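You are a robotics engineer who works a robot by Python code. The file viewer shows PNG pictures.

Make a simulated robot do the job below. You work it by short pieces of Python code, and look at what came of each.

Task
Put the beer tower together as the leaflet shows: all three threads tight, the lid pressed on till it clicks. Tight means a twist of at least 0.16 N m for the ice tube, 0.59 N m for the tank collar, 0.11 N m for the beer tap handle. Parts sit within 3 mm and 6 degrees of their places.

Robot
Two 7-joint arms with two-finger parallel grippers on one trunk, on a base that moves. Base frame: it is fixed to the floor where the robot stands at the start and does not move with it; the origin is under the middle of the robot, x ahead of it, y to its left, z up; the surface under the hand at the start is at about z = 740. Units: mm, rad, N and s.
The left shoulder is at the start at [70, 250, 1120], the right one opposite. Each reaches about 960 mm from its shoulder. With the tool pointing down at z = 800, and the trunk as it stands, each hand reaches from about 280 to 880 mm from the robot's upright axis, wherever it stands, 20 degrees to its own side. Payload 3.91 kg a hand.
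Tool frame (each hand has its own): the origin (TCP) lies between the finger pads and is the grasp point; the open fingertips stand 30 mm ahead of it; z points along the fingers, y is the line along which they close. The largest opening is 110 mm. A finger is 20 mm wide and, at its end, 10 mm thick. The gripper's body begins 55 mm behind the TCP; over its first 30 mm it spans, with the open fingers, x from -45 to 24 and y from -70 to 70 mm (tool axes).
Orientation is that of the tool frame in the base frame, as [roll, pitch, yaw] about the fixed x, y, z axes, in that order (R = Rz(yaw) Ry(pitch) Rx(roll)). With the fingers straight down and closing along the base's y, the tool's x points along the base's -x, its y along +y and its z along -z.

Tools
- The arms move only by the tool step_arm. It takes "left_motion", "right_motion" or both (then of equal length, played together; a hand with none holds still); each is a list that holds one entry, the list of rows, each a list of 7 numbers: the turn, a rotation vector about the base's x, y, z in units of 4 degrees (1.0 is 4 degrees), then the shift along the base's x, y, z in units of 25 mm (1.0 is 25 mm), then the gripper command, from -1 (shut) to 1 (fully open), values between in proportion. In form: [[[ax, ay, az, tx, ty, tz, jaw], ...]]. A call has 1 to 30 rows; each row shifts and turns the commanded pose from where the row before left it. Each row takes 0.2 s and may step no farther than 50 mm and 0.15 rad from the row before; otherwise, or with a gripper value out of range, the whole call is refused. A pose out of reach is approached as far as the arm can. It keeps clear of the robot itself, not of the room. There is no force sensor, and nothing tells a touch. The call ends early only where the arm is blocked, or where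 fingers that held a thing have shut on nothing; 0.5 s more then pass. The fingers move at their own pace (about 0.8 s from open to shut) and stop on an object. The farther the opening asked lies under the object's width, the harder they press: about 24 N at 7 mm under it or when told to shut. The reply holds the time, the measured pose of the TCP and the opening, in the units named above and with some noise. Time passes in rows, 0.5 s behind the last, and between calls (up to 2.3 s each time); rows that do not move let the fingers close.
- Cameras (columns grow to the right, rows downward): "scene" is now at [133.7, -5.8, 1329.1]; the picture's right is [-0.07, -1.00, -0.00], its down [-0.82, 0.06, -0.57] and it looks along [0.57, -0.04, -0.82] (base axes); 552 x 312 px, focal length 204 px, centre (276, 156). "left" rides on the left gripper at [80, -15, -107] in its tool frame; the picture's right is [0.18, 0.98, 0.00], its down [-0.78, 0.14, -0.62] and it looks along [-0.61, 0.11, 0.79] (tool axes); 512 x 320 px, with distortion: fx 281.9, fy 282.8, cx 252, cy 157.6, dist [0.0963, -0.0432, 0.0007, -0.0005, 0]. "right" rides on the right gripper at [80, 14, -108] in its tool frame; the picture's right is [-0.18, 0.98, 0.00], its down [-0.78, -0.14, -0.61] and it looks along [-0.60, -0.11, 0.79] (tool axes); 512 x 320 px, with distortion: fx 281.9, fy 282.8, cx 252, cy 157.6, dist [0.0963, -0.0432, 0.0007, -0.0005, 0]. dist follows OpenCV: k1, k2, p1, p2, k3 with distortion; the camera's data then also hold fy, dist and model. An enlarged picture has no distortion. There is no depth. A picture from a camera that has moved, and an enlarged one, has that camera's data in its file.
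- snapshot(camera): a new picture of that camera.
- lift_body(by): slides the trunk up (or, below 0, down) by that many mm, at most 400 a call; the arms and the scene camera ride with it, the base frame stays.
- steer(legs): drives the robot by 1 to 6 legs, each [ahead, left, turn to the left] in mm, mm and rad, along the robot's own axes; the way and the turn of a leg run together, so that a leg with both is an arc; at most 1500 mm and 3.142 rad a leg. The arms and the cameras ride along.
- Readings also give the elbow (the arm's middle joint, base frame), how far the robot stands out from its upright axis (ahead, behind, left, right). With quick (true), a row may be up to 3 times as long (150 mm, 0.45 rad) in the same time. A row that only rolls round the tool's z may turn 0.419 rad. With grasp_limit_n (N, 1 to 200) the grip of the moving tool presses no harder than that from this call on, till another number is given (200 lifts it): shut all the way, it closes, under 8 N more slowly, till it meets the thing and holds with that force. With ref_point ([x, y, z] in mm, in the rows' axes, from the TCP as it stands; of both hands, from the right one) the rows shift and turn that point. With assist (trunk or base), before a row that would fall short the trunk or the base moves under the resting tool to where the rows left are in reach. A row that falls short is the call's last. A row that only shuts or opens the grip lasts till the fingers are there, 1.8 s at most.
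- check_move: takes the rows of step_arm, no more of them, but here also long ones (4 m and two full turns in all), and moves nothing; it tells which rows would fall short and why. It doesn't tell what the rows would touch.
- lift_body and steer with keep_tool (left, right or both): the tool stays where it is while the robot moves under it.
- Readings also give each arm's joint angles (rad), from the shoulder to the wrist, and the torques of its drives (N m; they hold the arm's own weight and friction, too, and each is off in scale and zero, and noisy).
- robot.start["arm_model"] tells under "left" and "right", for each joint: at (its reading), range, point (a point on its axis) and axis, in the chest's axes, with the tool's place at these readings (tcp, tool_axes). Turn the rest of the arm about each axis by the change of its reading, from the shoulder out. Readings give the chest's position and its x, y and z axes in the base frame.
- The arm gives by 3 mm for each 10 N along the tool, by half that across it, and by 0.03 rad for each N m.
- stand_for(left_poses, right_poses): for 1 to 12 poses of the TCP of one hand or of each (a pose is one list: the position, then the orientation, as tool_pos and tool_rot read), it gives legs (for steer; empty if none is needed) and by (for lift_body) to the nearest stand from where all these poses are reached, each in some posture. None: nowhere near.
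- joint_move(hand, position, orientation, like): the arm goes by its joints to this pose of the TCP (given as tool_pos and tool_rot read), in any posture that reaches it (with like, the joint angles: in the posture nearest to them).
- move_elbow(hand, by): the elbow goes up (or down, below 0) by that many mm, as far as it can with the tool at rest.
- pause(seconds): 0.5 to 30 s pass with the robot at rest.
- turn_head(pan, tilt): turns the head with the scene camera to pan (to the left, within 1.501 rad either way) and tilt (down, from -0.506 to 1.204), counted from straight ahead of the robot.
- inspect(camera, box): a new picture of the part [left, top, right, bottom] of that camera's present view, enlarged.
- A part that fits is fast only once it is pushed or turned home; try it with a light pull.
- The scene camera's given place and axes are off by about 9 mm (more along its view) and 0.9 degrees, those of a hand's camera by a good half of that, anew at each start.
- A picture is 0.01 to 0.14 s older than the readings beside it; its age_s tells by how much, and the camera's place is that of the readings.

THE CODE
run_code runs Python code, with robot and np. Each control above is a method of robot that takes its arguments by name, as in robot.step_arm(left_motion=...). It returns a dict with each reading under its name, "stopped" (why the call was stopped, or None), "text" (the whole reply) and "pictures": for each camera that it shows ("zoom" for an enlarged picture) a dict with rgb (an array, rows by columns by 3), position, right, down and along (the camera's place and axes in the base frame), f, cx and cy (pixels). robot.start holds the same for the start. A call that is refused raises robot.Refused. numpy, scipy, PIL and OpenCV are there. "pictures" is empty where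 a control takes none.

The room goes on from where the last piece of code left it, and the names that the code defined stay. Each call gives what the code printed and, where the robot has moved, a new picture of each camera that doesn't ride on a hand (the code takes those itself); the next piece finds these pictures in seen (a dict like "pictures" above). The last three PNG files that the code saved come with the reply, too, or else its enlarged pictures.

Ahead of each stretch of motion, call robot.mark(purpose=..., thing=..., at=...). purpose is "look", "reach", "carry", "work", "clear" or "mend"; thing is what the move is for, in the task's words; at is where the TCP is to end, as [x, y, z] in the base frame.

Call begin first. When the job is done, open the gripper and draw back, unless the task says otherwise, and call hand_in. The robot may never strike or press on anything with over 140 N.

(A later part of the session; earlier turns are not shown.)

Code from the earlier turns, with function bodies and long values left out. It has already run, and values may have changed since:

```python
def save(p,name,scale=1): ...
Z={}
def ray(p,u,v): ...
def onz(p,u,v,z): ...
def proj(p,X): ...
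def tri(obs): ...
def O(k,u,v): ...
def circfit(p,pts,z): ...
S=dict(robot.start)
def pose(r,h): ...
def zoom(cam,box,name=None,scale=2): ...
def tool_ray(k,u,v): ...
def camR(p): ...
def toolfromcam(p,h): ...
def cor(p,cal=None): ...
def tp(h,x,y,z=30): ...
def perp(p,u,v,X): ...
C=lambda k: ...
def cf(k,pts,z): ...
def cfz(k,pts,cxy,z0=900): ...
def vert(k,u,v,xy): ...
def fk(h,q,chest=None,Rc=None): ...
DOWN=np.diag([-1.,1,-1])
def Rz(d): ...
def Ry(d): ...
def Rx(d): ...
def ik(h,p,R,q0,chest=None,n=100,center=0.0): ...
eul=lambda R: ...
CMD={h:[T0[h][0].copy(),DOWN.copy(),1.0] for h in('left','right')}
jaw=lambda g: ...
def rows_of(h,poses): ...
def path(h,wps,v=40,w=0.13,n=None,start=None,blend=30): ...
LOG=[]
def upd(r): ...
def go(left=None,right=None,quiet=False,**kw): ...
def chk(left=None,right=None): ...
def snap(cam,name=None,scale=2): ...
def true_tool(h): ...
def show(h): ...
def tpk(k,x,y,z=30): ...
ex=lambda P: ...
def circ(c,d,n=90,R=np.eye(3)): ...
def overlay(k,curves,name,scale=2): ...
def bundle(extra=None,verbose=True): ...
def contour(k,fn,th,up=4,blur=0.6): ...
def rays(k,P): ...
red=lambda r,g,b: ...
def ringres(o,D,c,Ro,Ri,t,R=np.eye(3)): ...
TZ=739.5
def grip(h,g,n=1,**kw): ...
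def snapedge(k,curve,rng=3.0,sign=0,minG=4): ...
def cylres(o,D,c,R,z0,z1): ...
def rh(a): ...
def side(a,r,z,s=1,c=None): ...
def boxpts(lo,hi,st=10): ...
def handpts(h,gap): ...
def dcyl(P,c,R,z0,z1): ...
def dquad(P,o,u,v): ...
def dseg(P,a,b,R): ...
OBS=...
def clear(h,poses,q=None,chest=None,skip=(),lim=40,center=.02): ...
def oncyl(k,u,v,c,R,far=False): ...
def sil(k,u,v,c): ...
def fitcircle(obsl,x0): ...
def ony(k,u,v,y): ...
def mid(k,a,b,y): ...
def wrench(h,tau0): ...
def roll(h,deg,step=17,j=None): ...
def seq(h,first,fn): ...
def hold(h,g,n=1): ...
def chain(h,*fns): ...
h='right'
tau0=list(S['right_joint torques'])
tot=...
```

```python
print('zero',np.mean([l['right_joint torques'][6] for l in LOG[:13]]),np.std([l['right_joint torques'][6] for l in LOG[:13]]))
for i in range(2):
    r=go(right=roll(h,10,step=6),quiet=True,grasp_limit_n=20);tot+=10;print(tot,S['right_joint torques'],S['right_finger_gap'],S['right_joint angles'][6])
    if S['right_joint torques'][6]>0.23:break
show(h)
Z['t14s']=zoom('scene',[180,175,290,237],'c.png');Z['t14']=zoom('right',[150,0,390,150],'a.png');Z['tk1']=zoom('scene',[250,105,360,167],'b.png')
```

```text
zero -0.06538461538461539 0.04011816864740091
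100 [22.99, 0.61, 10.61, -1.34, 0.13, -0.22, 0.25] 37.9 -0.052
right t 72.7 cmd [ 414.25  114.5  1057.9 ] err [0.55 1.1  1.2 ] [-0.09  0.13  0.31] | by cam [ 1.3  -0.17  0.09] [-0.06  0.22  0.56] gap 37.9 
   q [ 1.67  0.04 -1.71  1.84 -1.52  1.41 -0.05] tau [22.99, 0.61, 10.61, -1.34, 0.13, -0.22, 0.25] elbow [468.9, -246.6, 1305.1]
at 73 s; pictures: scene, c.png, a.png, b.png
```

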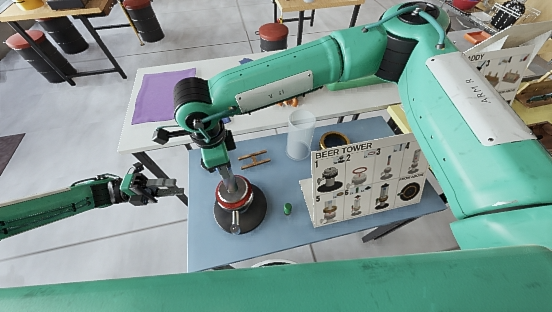

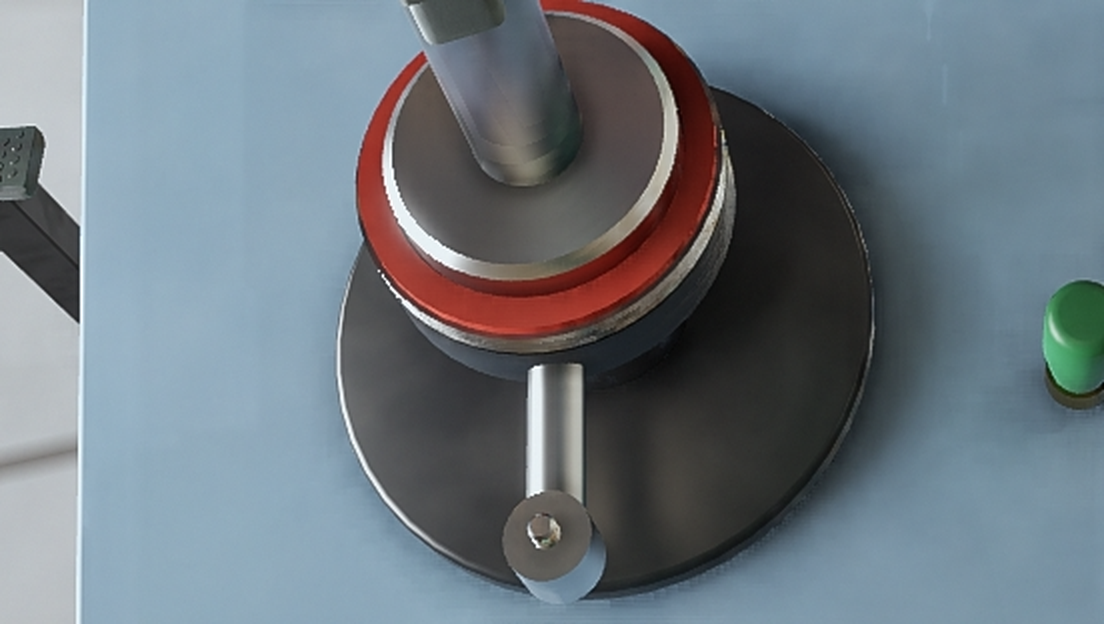

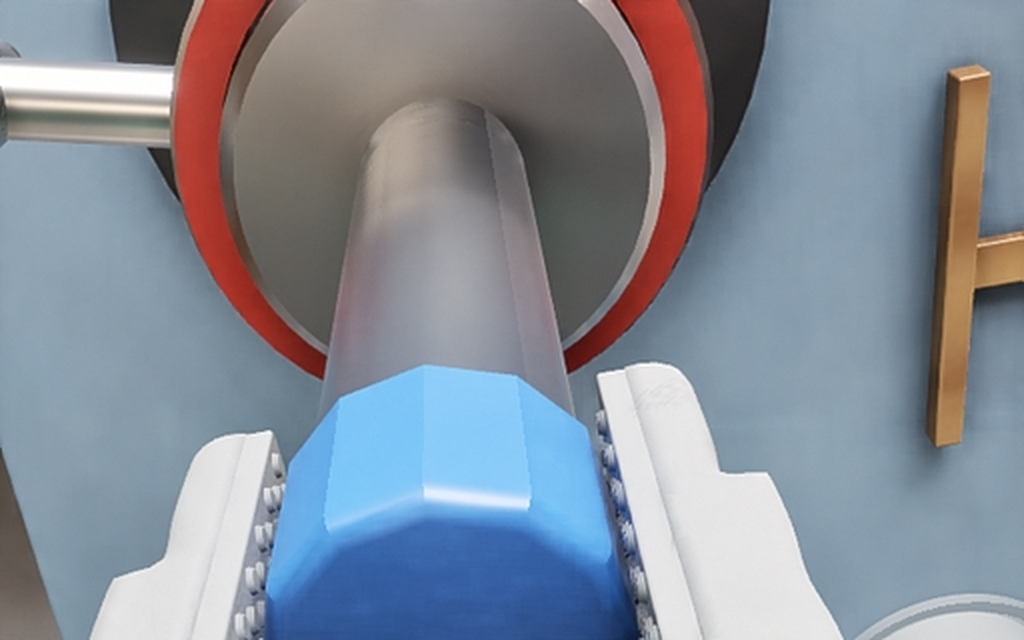

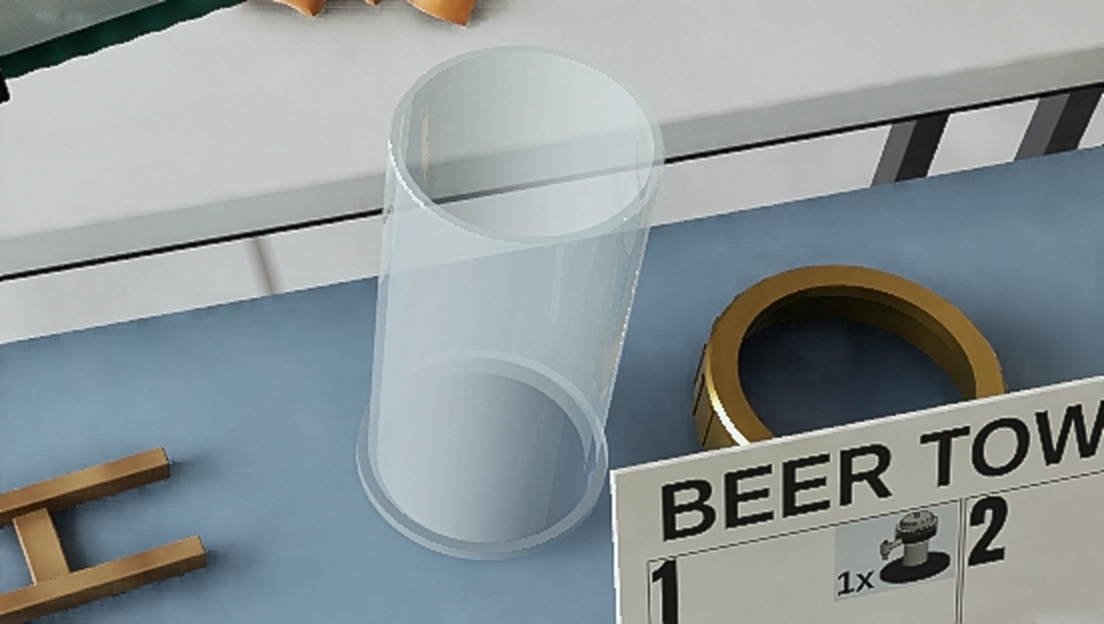

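```python
print('top',fitcircle([('tank0',[(305,120),(430,36),(579,125),(450,207)]),('tk1',[(388,145),(520,46),(664,152),(540,246)]),('t1c',[(590,72),(660,102),(730,112),(830,94),(930,45)])],[661,-135,939,50]))
print('bot',cf('tk1',[(358,470),(385,523),(480,560),(570,528),(607,465)],TZ),cf('t2',[(779,150),(792,100),(830,40),(880,5)],TZ))
print('collar',fitcircle([('Rcol',[(181,385),(330,247),(482,365),(330,526)]),('t1c',[(287,430),(530,195),(692,335),(420,572),(350,278),(650,235),(320,530)]),('tk1',[(738,365),(770,305),(840,284),(925,310),(974,385)])],[668,-301,767,52]))
Z['c0']=zoom('scene',[290,118,382,170],'a.png')
```

```text
top (array([ 662.26, -136.11,  937.52,   50.64]), 0.3)
bot (array([ 661.42, -135.84]), 112.8, 1.47) (array([ 665.11, -135.26]), 117.2, 1.03)
collar (array([ 671.16, -302.16,  767.55,   52.41]), 0.8)
at 73 s; pictures: a.png
```

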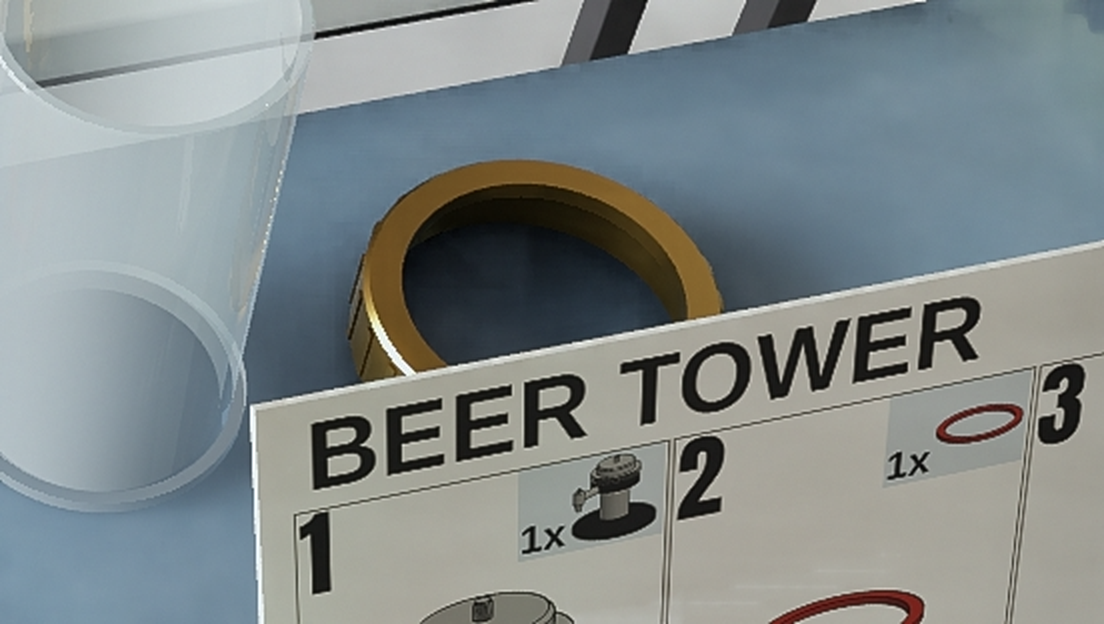

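```python
B=np.array([414.6,115.0])
OBS['tube']=lambda P:dcyl(P,B,19.5,908,1065)
OBS['tank0']=lambda P:dcyl(P,[662.2,-136],50.7,TZ,939)
robot.mark(purpose='clear',thing='ice tube',at=[414,115,1112])
r=grip(h,70,quiet=True)
pr=path(h,[([414.3,114.5,1120],None,1),([470,65,1125],None,None),([655,-128,1040],None,None),([662,-136,985],None,None)],v=42,blend=25)
clear(h,pr)
robot.mark(purpose='reach',thing='tank',at=[662,-136,922])
r=go(right=pr)
Z['k1']=snap('right','a.png');Z['k1z']=zoom('right',[130,20,420,201],'b.png');Z['k1s']=zoom('scene',[250,95,360,157],'c.png')
```

```text
right 14 rows; ik err 0.0 q [ 1.52  0.49 -1.75  1.43 -1.59  1.36 -0.89] elbow [ 432.22 -417.38 1250.65] {('finger', 'tube'): (19.9, 0), ('finger', 'tank0'): (16.4, 13)}
right t 76.4 cmd [ 662. -136.  985.] err [-0.4  0.7 -1.7] [-0.22  0.4  -0.09] | by cam [-0.02  0.28 -1.17] [-0.31  0.39 -0.04] gap 109.9 
   q [ 1.53  0.49 -1.75  1.44 -1.58  1.37 -0.88] tau [26.98, -0.62, 10.1, -0.57, 0.09, -0.26, -0.03] elbow [434.4, -420.9, 1252.1]
at 77 s; pictures: scene, a.png, b.png, c.png
```

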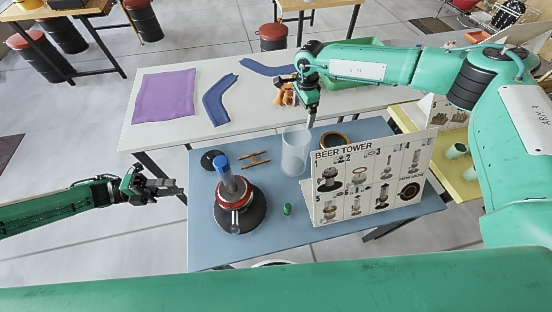

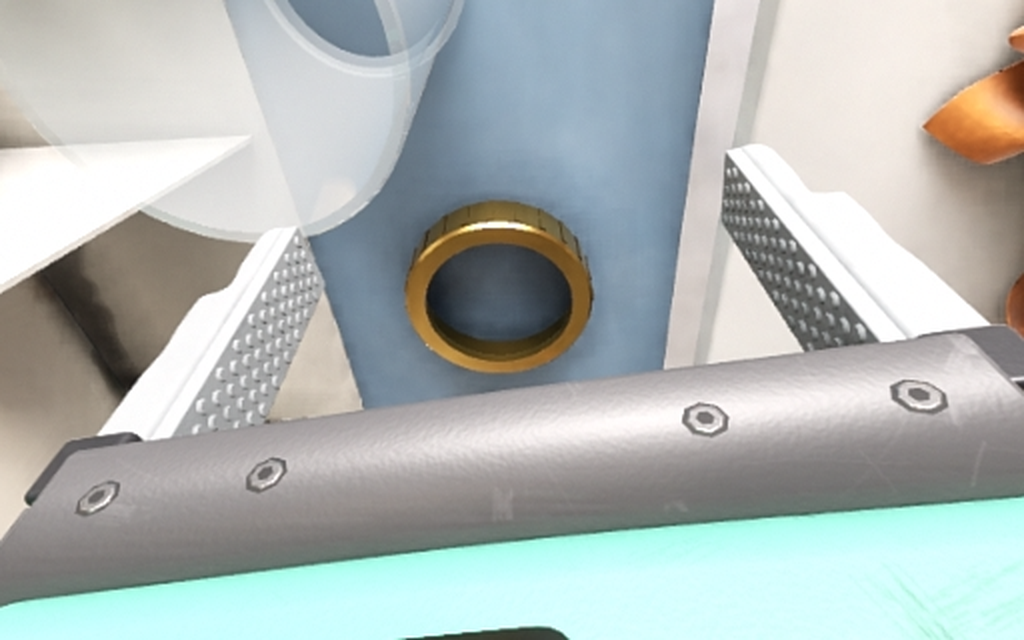

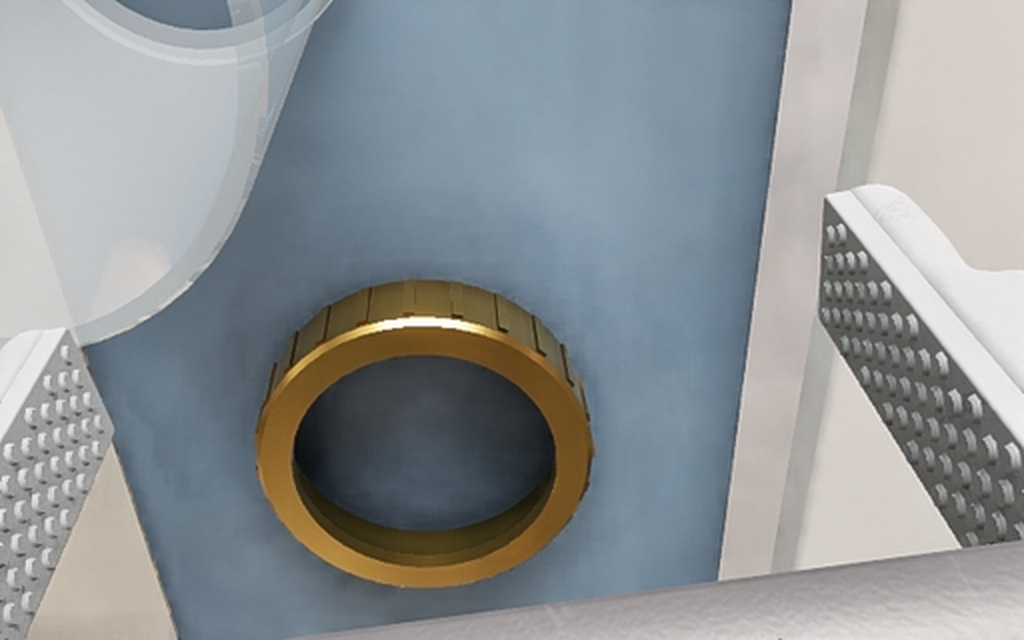

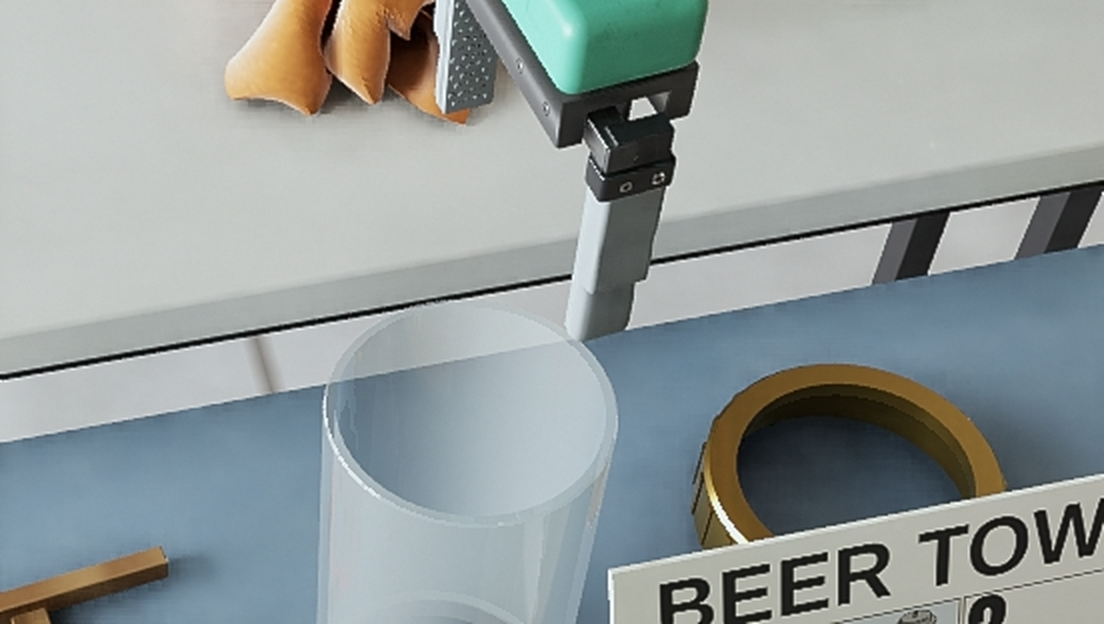

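```python
Z['k2s']=zoom('scene',[245,120,355,182],'a.png');Z['all']=zoom('scene',[170,115,390,240],'b.png');Z['k2z']=zoom('right',[0,0,250,156],'c.png')
print('top',fitcircle([('k1s',[(323,405),(360,325),(460,299),(570,336),(619,425),(580,503),(485,528),(375,495)]),('k1',[(33,125),(150,214),(250,243),(330,230),(385,183),(411,90),(398,10)])],[590,-110,939,50]))
```

```text
top (array([ 583.34, -106.16,  937.94,   51.24]), 0.52)
at 77 s; pictures: a.png, b.png, c.png
```

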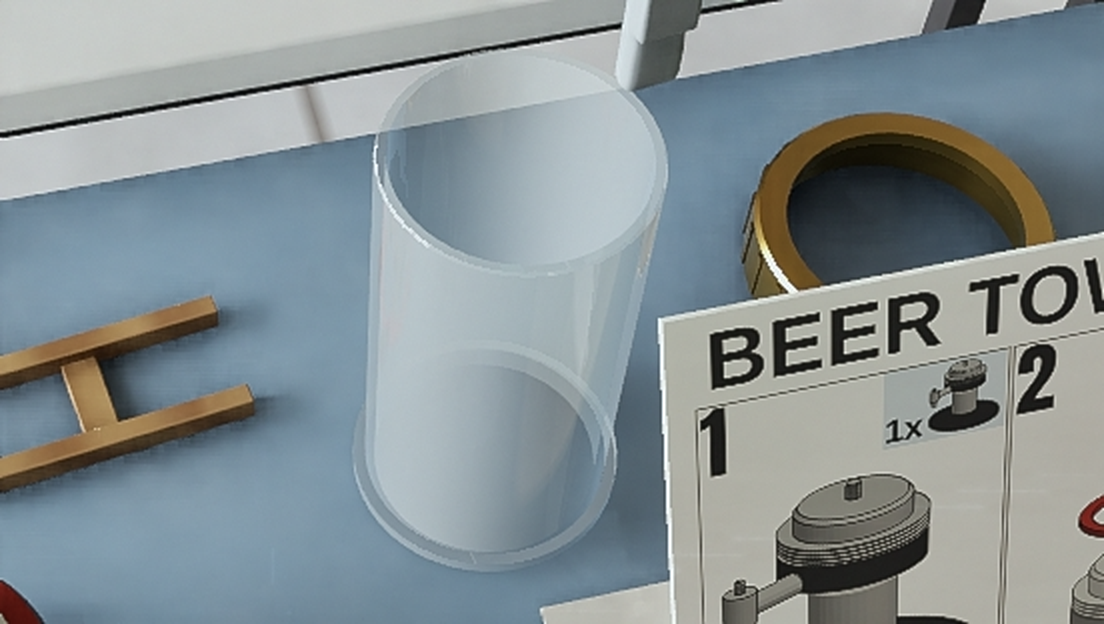

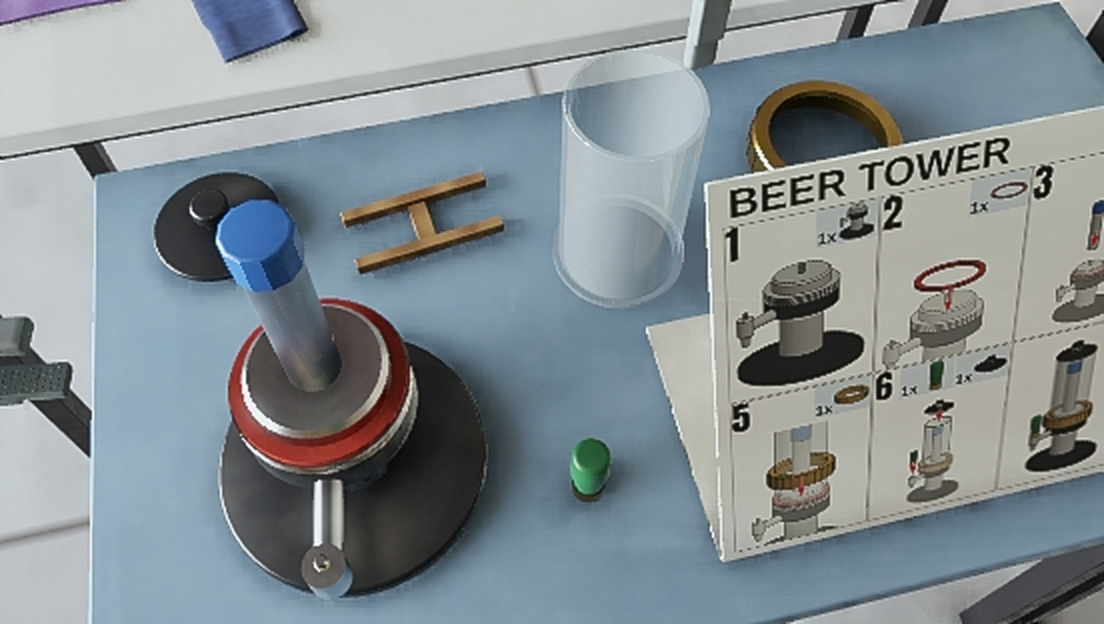

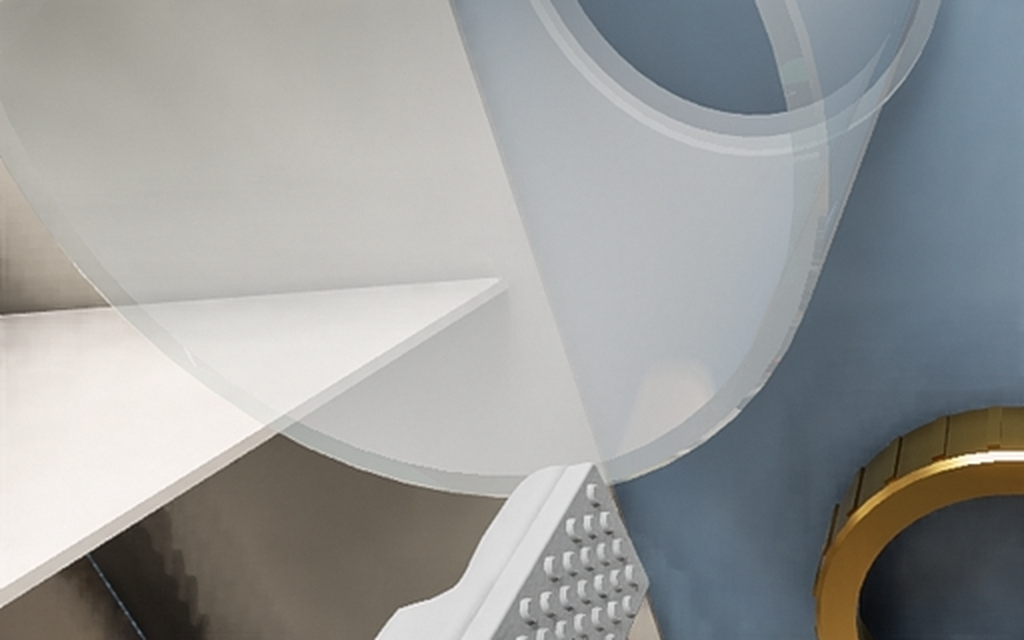

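```python
Z['c1']=zoom('right',[170,93,330,193],'a.png')
print('top',fitcircle([('k2s',[(372,160),(410,78),(510,50),(620,87),(668,170),(630,253),(535,278),(425,246)]),('k2z',[(5,160),(80,272),(200,382),(350,467),(500,496),(660,468),(750,400),(815,265),(829,150),(805,20)])],[590,-110,939,50]))
print('bot',cf('k2s',[(354,475),(385,535),(485,573),(575,538),(617,470)],TZ))
OBS['tank0']=lambda P:dcyl(P,[583.3,-106.2],50.7,TZ,939)
pr=path(h,[([583.3,-106.2,985],None,None)],v=36)
clear(h,pr)
robot.mark(purpose='reach',thing='tank',at=[583,-106,922])
r=go(right=pr)
Z['k3']=zoom('right',[130,0,420,181],'b.png');Z['k3s']=zoom('scene',[245,105,355,167],'c.png')
```

```text
top (array([ 583.08, -105.94,  937.84,   51.34]), 0.51)
bot (array([ 583.35, -105.58]), 113.3, 1.67)
right 5 rows; ik err 0.0 q [ 1.51  0.53 -1.74  1.7  -1.65  1.38 -0.65] elbow [ 425.55 -434.04 1247.22] {('finger', 'tank0'): (15.7, 0)}
right t 78.1 cmd [ 583.3 -106.2  985. ] err [0.7 0.4 0.3] [-0.19  0.29 -0.09] | by cam [0.35 0.37 0.67] [-0.27  0.3  -0.04] gap 109.9 
   q [ 1.56  0.52 -1.8   1.71 -1.62  1.35 -0.64] tau [24.49, -0.5, 10.69, -0.41, 0.19, -0.08, -0.13] elbow [425.3, -433.9, 1261.8]
at 78 s; pictures: scene, a.png, b.png, c.png
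```

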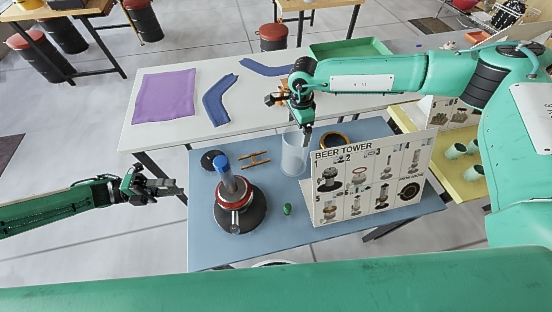

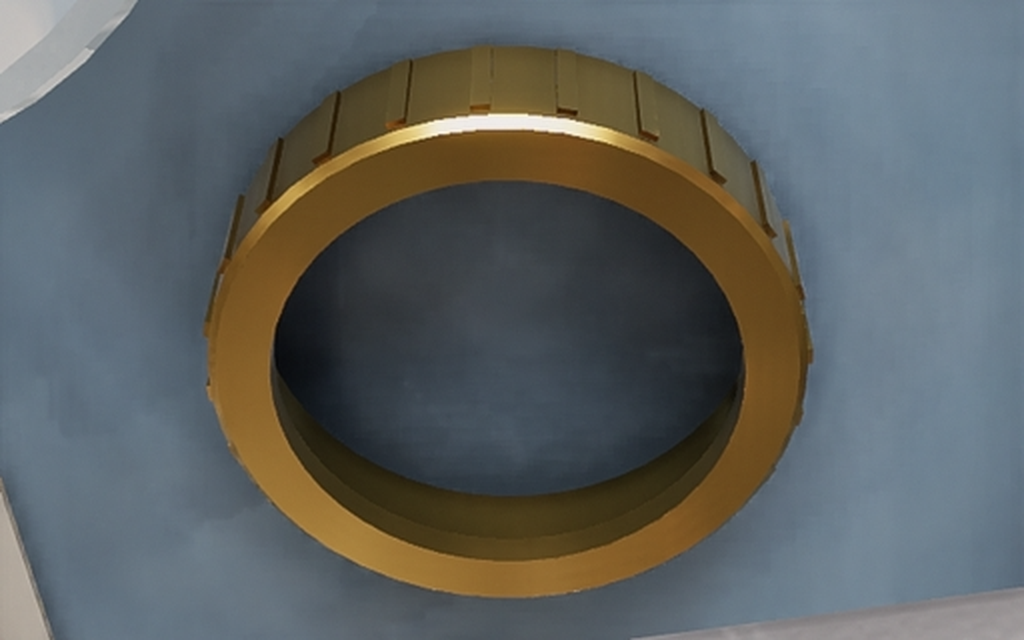

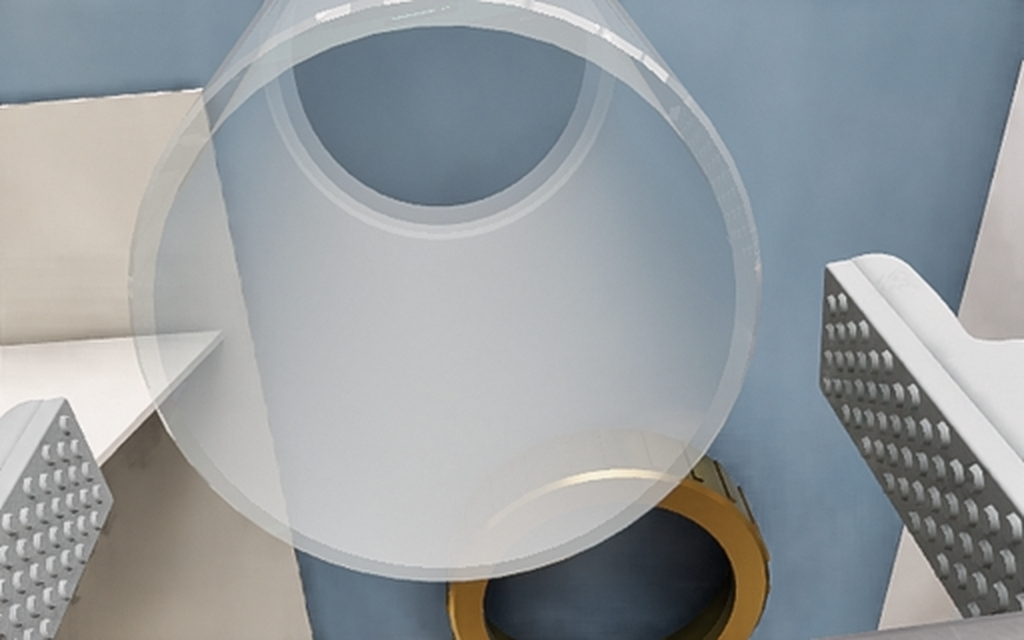

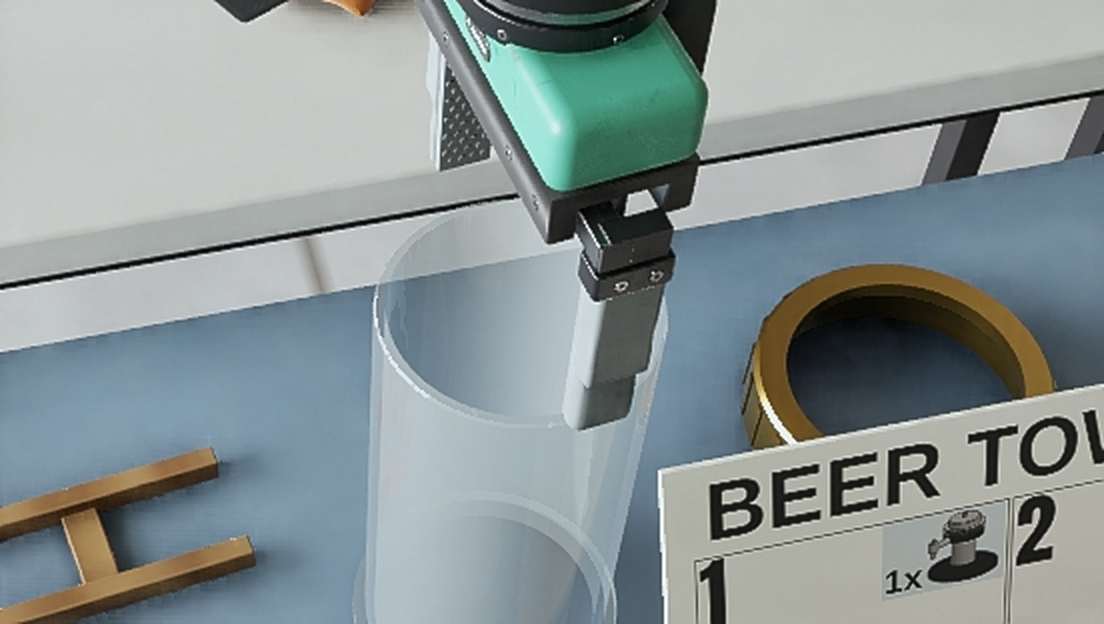

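```python
x,e=fitcircle([('k2s',[(372,160),(410,78),(510,50),(620,87),(668,170),(630,253),(535,278),(425,246)]),('k3',[(128,290),(160,415),(270,537),(440,582),(600,545),(710,445),(762,290),(735,165),(655,60),(210,85),(155,175)])],[590,-110,939,50]);print(x,e)
t,R=toolfromcam(Z['k3'],'right');print((x[:3]-t)@R)
xc,e=fitcircle([('Rcol',[(181,385),(330,247),(482,365),(330,526)]),('t1c',[(287,430),(530,195),(692,335),(420,572)]),('tk1',[(738,365),(840,284),(974,385)]),('c1',[(271,370),(330,243),(505,180),(680,238),(745,360),(690,490),(510,561),(335,500)])],[668,-301,767,52]);print('collar',xc,e)
print('outer',cf('c1',[(208,370),(505,113),(806,370),(510,599),(300,180),(715,180),(290,522),(730,522)],xc[2]-1.5))
print('flat',cf('c1',[(216,370),(505,129),(799,370)],xc[2]))
print('lip bottom',oncyl('c1',510,539,xc[:2],xc[3],True),'skirt in',cf('c1',[(300,403),(400,474),(510,496),(620,474),(715,408)],TZ),np.linalg.norm(onz(C('c1'),510/2,496/2,TZ)[:2]-xc[:2]),'bottom',oncyl('c1',520,46,xc[:2],66.3))
if np.linalg.norm(x[:2]-t[:2])<3:
    r=go(right=path(h,[([x[0]-.3,x[1]-.3,965],Rx(.2)@Ry(-.25)@CMD[h][1],None),([x[0]-.3,x[1]-.3,922],None,None)],v=20,blend=8))
    tau0=list(S['right_joint torques'])
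    r=grip(h,0,grasp_limit_n=200)
    Z['k4']=snap('right','a.png')
```

```text
[ 584.16 -106.41  936.95   51.66] 0.57
[-0.49  0.45 48.72]
collar [ 669.28 -301.48  770.77   52.12] 0.64
outer (array([ 668.98, -301.27]), 132.2, 0.55)
flat (array([ 668.95, -301.64]), 127.8, 0.0)
lip bottom [ 673.14 -353.45  763.02] skirt in (array([ 668.77, -301.08]), 117.6, 0.2) 58.56296281204119 bottom [ 666.56 -235.24  739.43]
right t 79.6 cmd [ 583.86 -106.71  922.  ] err [ 0.14 -0.59  0.2 ] [ 0.01  0.16 -0.03] | by cam [ 1.1  0.9 -0.1] [-0.03  0.17  0.03] gap 109.9 
   q [ 1.46  0.5  -1.83  1.66 -1.7   1.26 -0.65] tau [26.01, -0.03, 10.45, 0.38, 0.0, -0.2, -0.07] elbow [429.7, -425.9, 1225.5]
right t 80.6 cmd [ 583.86 -106.71  922.  ] err [ 0.34 -0.59  0.6 ] [-0.01  0.22 -0.09] | by cam [1.25 0.97 0.32] [-0.05  0.18  0.02] gap 101.2 
   q [ 1.46  0.5  -1.83  1.66 -1.7   1.26 -0.65] tau [25.5, 0.08, 10.17, 0.46, 0.01, -0.06, 0.01] elbow [426.0, -427.2, 1227.6]
at 81 s; pictures: scene, a.png
```

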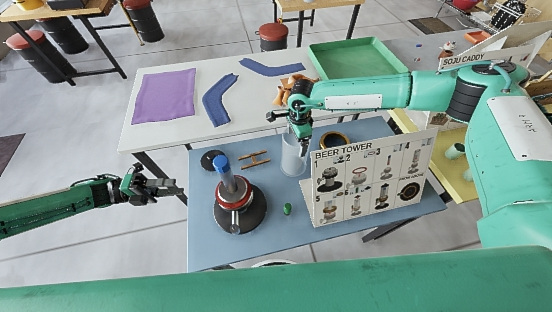

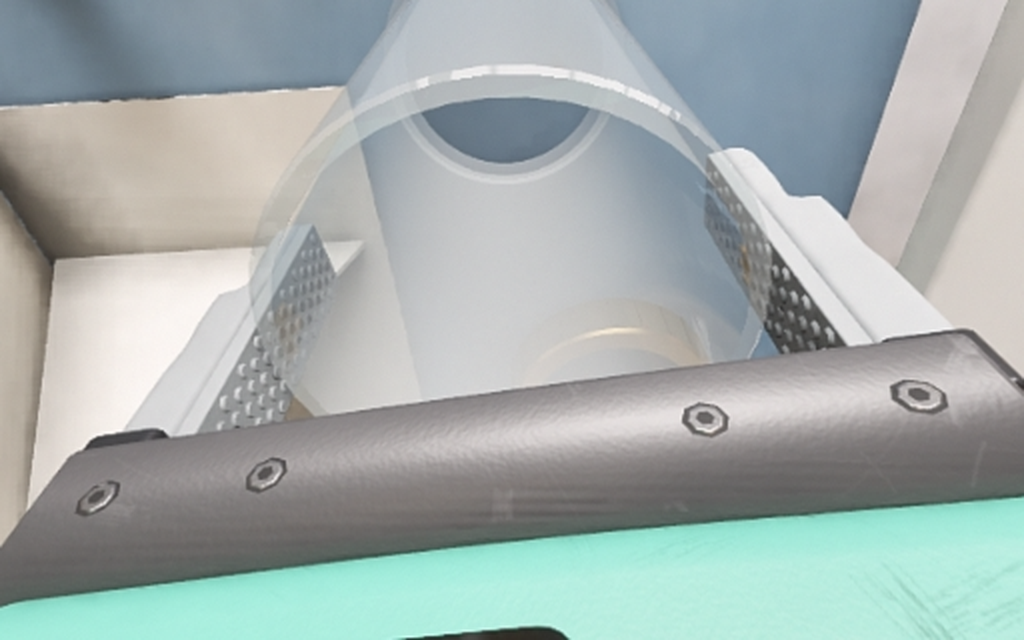

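```python
del OBS['tank0']
pr=path(h,[([583,-105,1010],None,None),([505,0,1272],None,None),([414,114.6,1282],None,None),([414,114.6,1097],None,None)],v=40,blend=28)
clear(h,pr)
print('tank-tube',min(OBS['tube'](np.r_[circ(p+[0,0,-183],113),circ(p+[0,0,-183],93)]).min() for p,_,_ in pr),min(OBS['leaflet'](np.concatenate([circ(p+[0,0,-z],113) for z in range(0,190,20)])).min() for p,_,_ in pr))
t=chk(right=pr)['text'];print(t)
if 'every row' in t:
    robot.mark(purpose='carry',thing='tank',at=[414,115,1075])
    r=go(right=pr)
    Z['k5']=zoom('right',[160,0,360,125],'a.png');Z['k5l']=zoom('left',[130,0,310,112],'b.png');Z['k5s']=zoom('scene',[188,162,280,214],'c.png')
```

```text
right 20 rows; ik err 0.0 q [ 1.83  0.04 -1.76  1.84 -1.37  1.33 -0.08] elbow [ 457.91 -244.14 1370.9 ] {('finger', 'tube'): (1.9, 19)}
tank-tube 26.27908723007699 46.10120579899955
every row is in reach
right t 85.0 cmd [ 414.   114.6 1097. ] err [ 0.2  1.9 -0.4] [-0.06  0.21 -0.09] | by cam [ 0.14  1.34 -2.03] [-0.16  0.28 -0.05] gap 101.2 
   q [ 1.78  0.05 -1.71  1.85 -1.41  1.39 -0.06] tau [23.48, 2.13, 11.55, -2.39, 0.17, -0.23, -0.09] elbow [462.1, -249.0, 1350.0]
at 85 s; pictures: scene, a.png, b.png, c.png
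```

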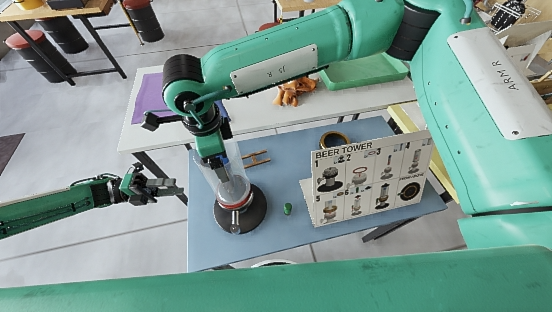

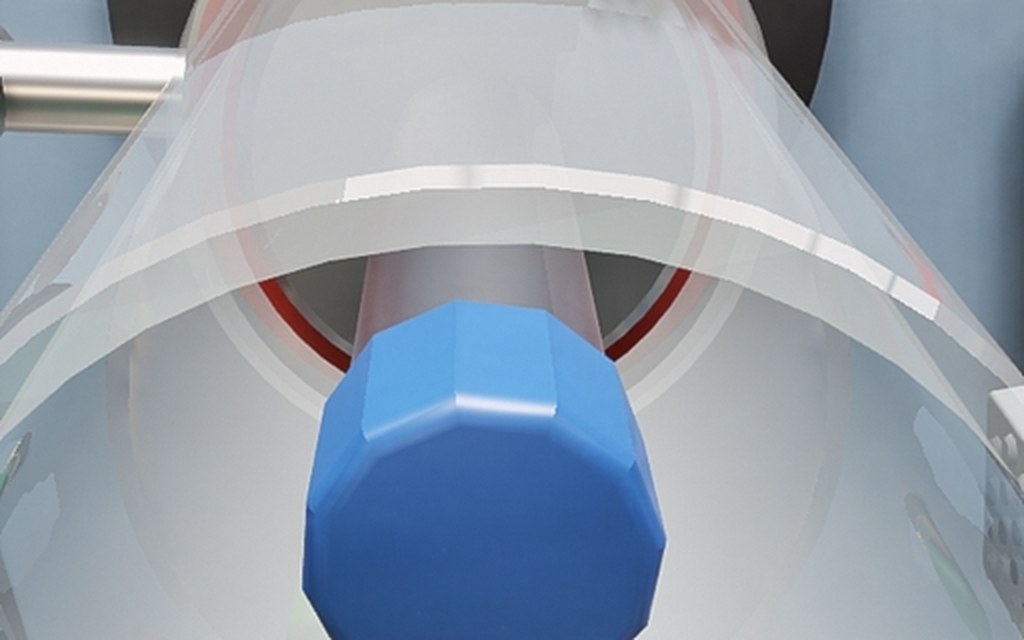

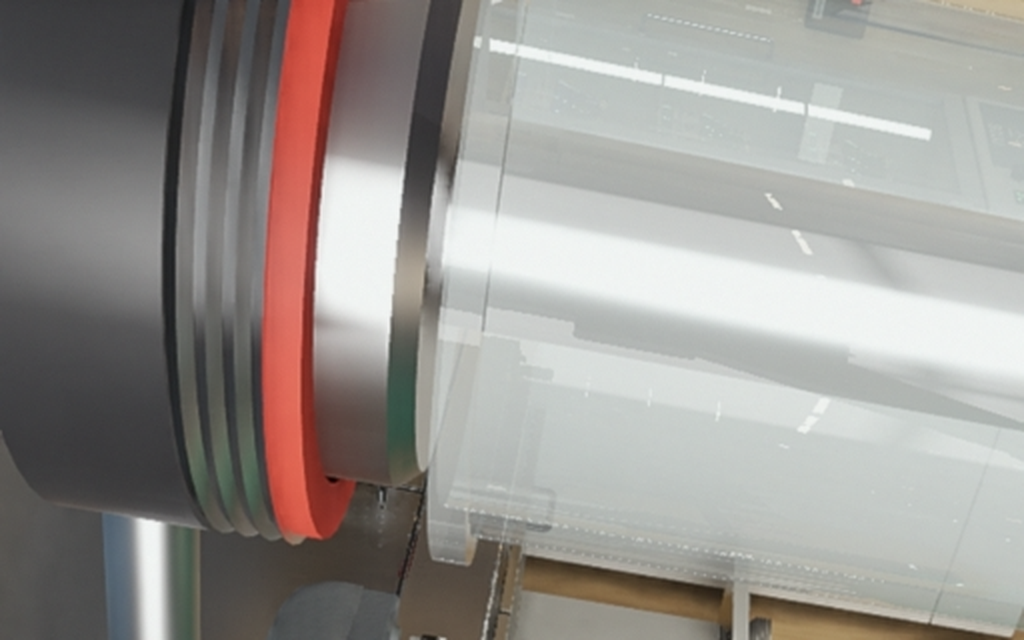

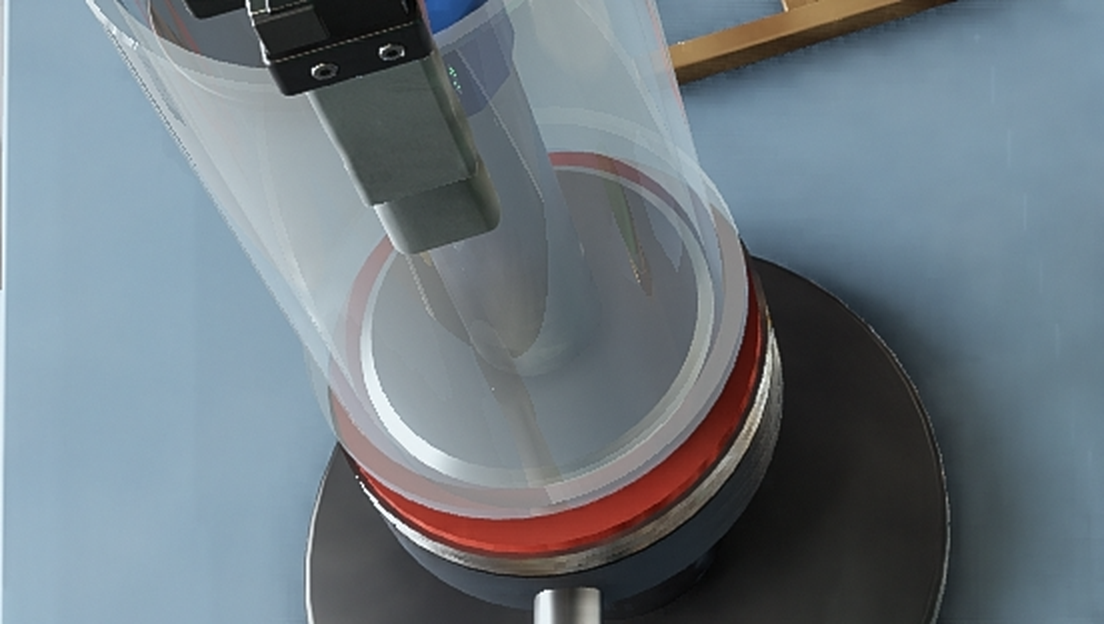

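```python
print('L gasket',sil('k5l',312,539,B),'flange',sil('k5l',440,562,B),sil('k5l',466,566,B),'z',oncyl('k5l',447,200,B,56),oncyl('k5l',495,200,B,56),oncyl('k5l',305,200,B,56))
g=cf('k5s',[(370,480),(430,533),(520,555),(620,536),(710,467),(760,365),(763,310)],887.4);print('S gasket',g)
print('S flange',cf('k5s',[(335,435),(400,495),(500,520),(600,500),(690,432),(740,340),(748,280)],911.5))
overlay('k5s',[circ([*B,887.4],112),circ([*B,911.5],112)],'a.png')
```

```text
L gasket (58.36, 891.68) flange (58.52, 914.08) (58.44, 918.66) z [431.2  168.48 912.22] [432.33 168.12 918.69] [427.83 169.42 893.14]
S gasket (array([413.04, 114.65]), 112.5, 0.52)
S flange (array([413.35, 116.24]), 112.2, 0.46)
at 85 s; pictures: a.png
```

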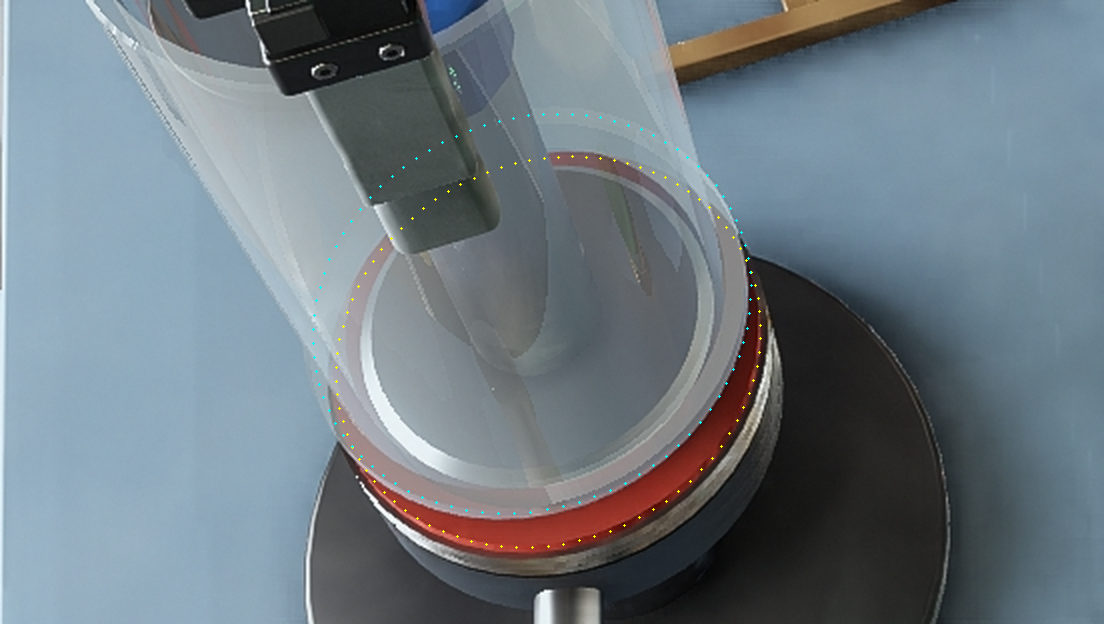

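```python
tau0=list(S['right_joint torques'])
p=CMD[h][0]+[.8,-1.1,0]
r=go(right=path(h,[(p+[0,0,-3],None,None),(p+[0,0,-22.5],None,None)],v=6,blend=1));print(wrench(h,tau0))
Z['k6l']=zoom('left',[130,0,310,112],'b.png');Z['k6s']=zoom('scene',[188,162,280,214],'c.png')
```

```text
right t 86.5 cmd [ 414.8  113.5 1074.5] err [-0.   0.8  1.8] [-0.06  0.21 -0.09] | by cam [1.13 0.08 2.61] [-0.04  0.16 -0.  ] gap 101.2 
   q [ 1.75  0.04 -1.74  1.85 -1.45  1.37 -0.05] tau [21.31, 0.95, 9.39, -2.19, 0.1, -0.29, -0.06] elbow [462.4, -248.4, 1339.3]
[ 0.15 -2.23  6.47  0.34  0.1   0.03]
at 87 s; pictures: scene, b.png, c.png
```

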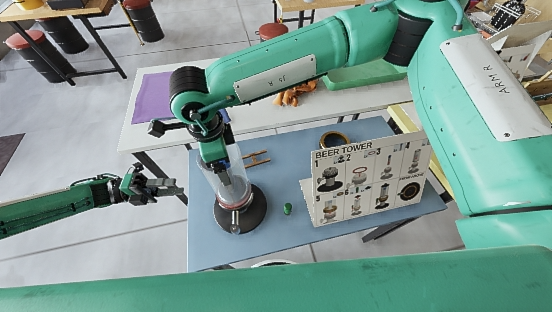

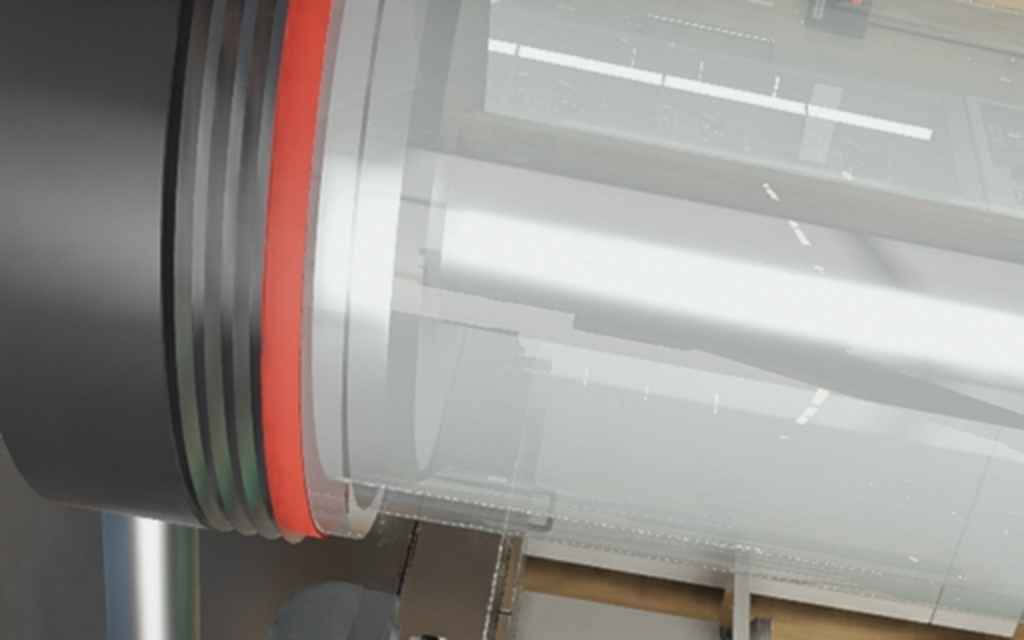

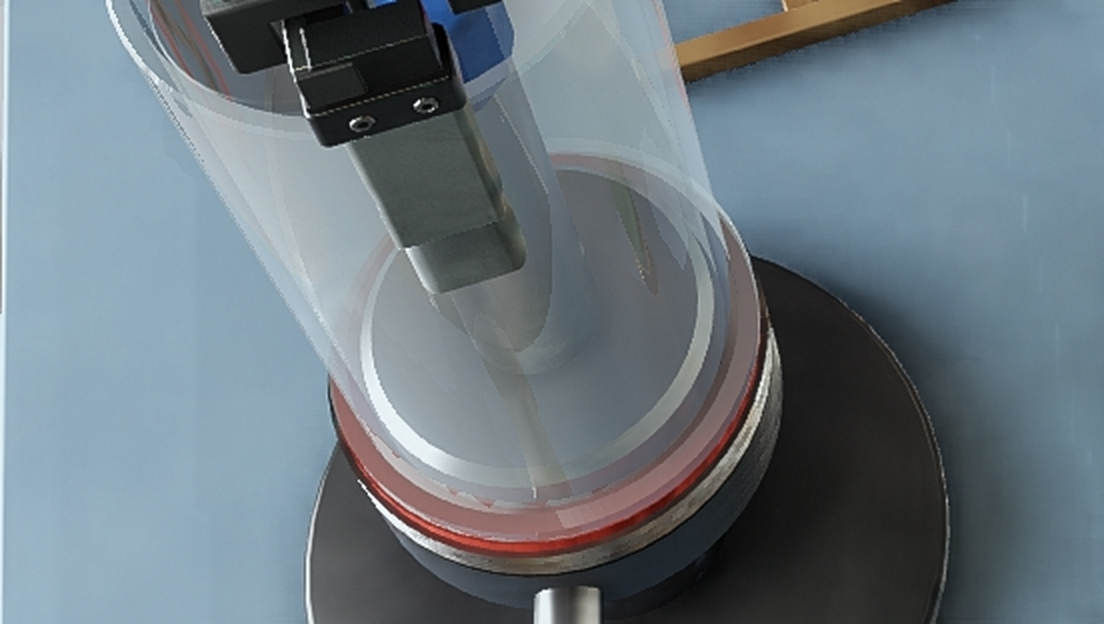

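```python
OBS['tank']=lambda P:dcyl(P,B,50.7,893,1091.5)
CC=np.array([669.1,-301.4,0]);CT=770.6
for yaw,a in((0,270),(-45,225),(-75,195),(-75,15),(-45,45),(0,90)):
    tg=CC+58.6*rh(a)+[0,0,CT+16]
    pr=path(h,[([415,114,1140],None,1),([tg[0]-60,tg[1]+90,1130],Rz(yaw)@DOWN,jaw(40)),([tg[0],tg[1],1020],None,None),(tg,None,None)],v=44)
    print(yaw,a);q=clear(h,pr,skip=('table',),lim=100)
    for q3 in(-2.0,-2.3):
        qq=q.copy()
        for i in range(12):
            qq[2]=q3;qq,e,P=ik(h,tg,Rz(yaw)@DOWN,qq)
        print('    ',qq,P[3],OBS['leaflet'](np.linspace(P[3],P[5],30)).min()-48)
```

```text
0 270
right 23 rows; ik err 0.0 q [ 1.15  0.69 -1.65  1.1  -1.71  1.12 -2.69] elbow [ 362.31 -487.87 1140.38] {('finger', 'tube'): (-4.5, 0), ('finger', 'tank'): (-31.1, 0), ('body', 'tube'): (80.4, 0), ('body', 'tank'): (53.7, 0), ('finger', 'leaflet'): (98.0, 7), ('cam', 'leaflet'): (44.0, 19), ('fore', 'leaflet'): (-0.6, 22)}
     [ 1.33  0.66 -2.    1.1  -1.48  0.97 -2.68] [ 386.01 -477.67 1184.71] 20.742090200019618
     [ 1.46  0.59 -2.3   1.1  -1.24  0.83 -2.72] [ 407.75 -456.56 1220.88] 38.368110879289986
-45 225
right 22 rows; ik err 0.0 q [ 1.12  0.77 -1.63  1.3  -1.8   1.13 -1.77] elbow [ 340.32 -511.5  1138.73] {('finger', 'tube'): (-4.6, 0), ('finger', 'tank'): (-31.1, 0), ('body', 'tube'): (80.4, 0), ('body', 'tank'): (53.6, 0), ('finger', 'leaflet'): (80.6, 13), ('body', 'leaflet'): (48.6, 17), ('cam', 'leaflet'): (53.0, 18), ('wrist', 'leaflet'): (78.9, 21), ('fore', 'leaflet'): (-16.9, 21)}
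     [ 1.33  0.73 -2.    1.3  -1.6   0.96 -1.74] [ 369.32 -500.76 1190.17] 3.885672152069901
     [ 1.49  0.65 -2.3   1.3  -1.39  0.8  -1.76] [ 394.73 -478.2  1230.99] 19.676749378168594
-75 195
right 21 rows; ik err 0.0 q [ 1.11  0.77 -1.63  1.37 -1.84  1.14 -1.16] elbow [ 339.74 -510.52 1135.64] {('finger', 'tube'): (-4.3, 0), ('finger', 'tank'): (-30.8, 0), ('body', 'tube'): (80.6, 0), ('body', 'tank'): (53.8, 0), ('finger', 'leaflet'): (69.6, 12), ('body', 'leaflet'): (37.3, 16), ('wrist', 'leaflet'): (68.0, 18), ('cam', 'leaflet'): (95.4, 17), ('fore', 'leaflet'): (-20.2, 20)}
     [ 1.33  0.73 -2.    1.37 -1.65  0.96 -1.12] [ 370.55 -499.16 1189.74] -0.6345276869891094
     [ 1.49  0.64 -2.3   1.37 -1.46  0.8  -1.12] [ 397.19 -475.07 1233.16] 15.071452165402278
-75 15
right 22 rows; ik err 0.0 q [ 1.17  0.46 -1.64  0.84 -1.68  1.16 -1.41] elbow [ 409.19 -405.26 1128.1 ] {('finger', 'tube'): (-4.5, 0), ('finger', 'tank'): (-31.0, 0), ('body', 'tube'): (80.4, 0), ('body', 'tank'): (53.6, 0), ('fore', 'leaflet'): (20.4, 21), ('upper', 'leaflet'): (89.8, 21)}
     [ 1.31  0.42 -2.    0.84 -1.38  1.02 -1.42] [ 427.79 -395.05 1168.2 ] 46.870896354689506
     [ 1.41  0.36 -2.3   0.84 -1.1   0.9  -1.47] [ 442.54 -375.22 1198.41] 66.57232440959228
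-45 45
right 21 rows; ik err 0.0 q [ 1.18  0.47 -1.66  0.94 -1.7   1.15 -1.84] elbow [ 408.17 -409.24 1130.18] {('finger', 'tube'): (-4.3, 0), ('finger', 'tank'): (-30.8, 0), ('body', 'tube'): (80.7, 0), ('body', 'tank'): (53.9, 0), ('fore', 'leaflet'): (19.1, 20), ('upper', 'leaflet'): (92.4, 20)}
     [ 1.32  0.43 -2.    0.94 -1.43  1.01 -1.84] [ 427.56 -398.1  1171.9 ] 45.91883070404516
     [ 1.43  0.36 -2.3   0.94 -1.16  0.88 -1.88] [ 443.82 -375.71 1206.3 ] 67.08505821748318
0 90
right 23 rows; ik err 0.0 q [ 1.19  0.54 -1.72  1.15 -1.75  1.13 -2.46] elbow [ 397.01 -436.11 1137.51] {('finger', 'tube'): (-4.5, 0), ('finger', 'tank'): (-31.1, 0), ('body', 'tube'): (80.4, 0), ('body', 'tank'): (53.7, 0), ('cam', 'leaflet'): (60.7, 19), ('fore', 'leaflet'): (11.2, 22)}
     [ 1.33  0.5  -2.    1.15 -1.55  0.99 -2.45] [ 417.34 -424.23 1179.07] 34.31401892296182
     [ 1.47  0.42 -2.3   1.15 -1.3   0.83 -2.48] [ 437.78 -397.8  1221.06] 56.09466771304541
at 87 s; pictures: none, as the robot has not moved
```

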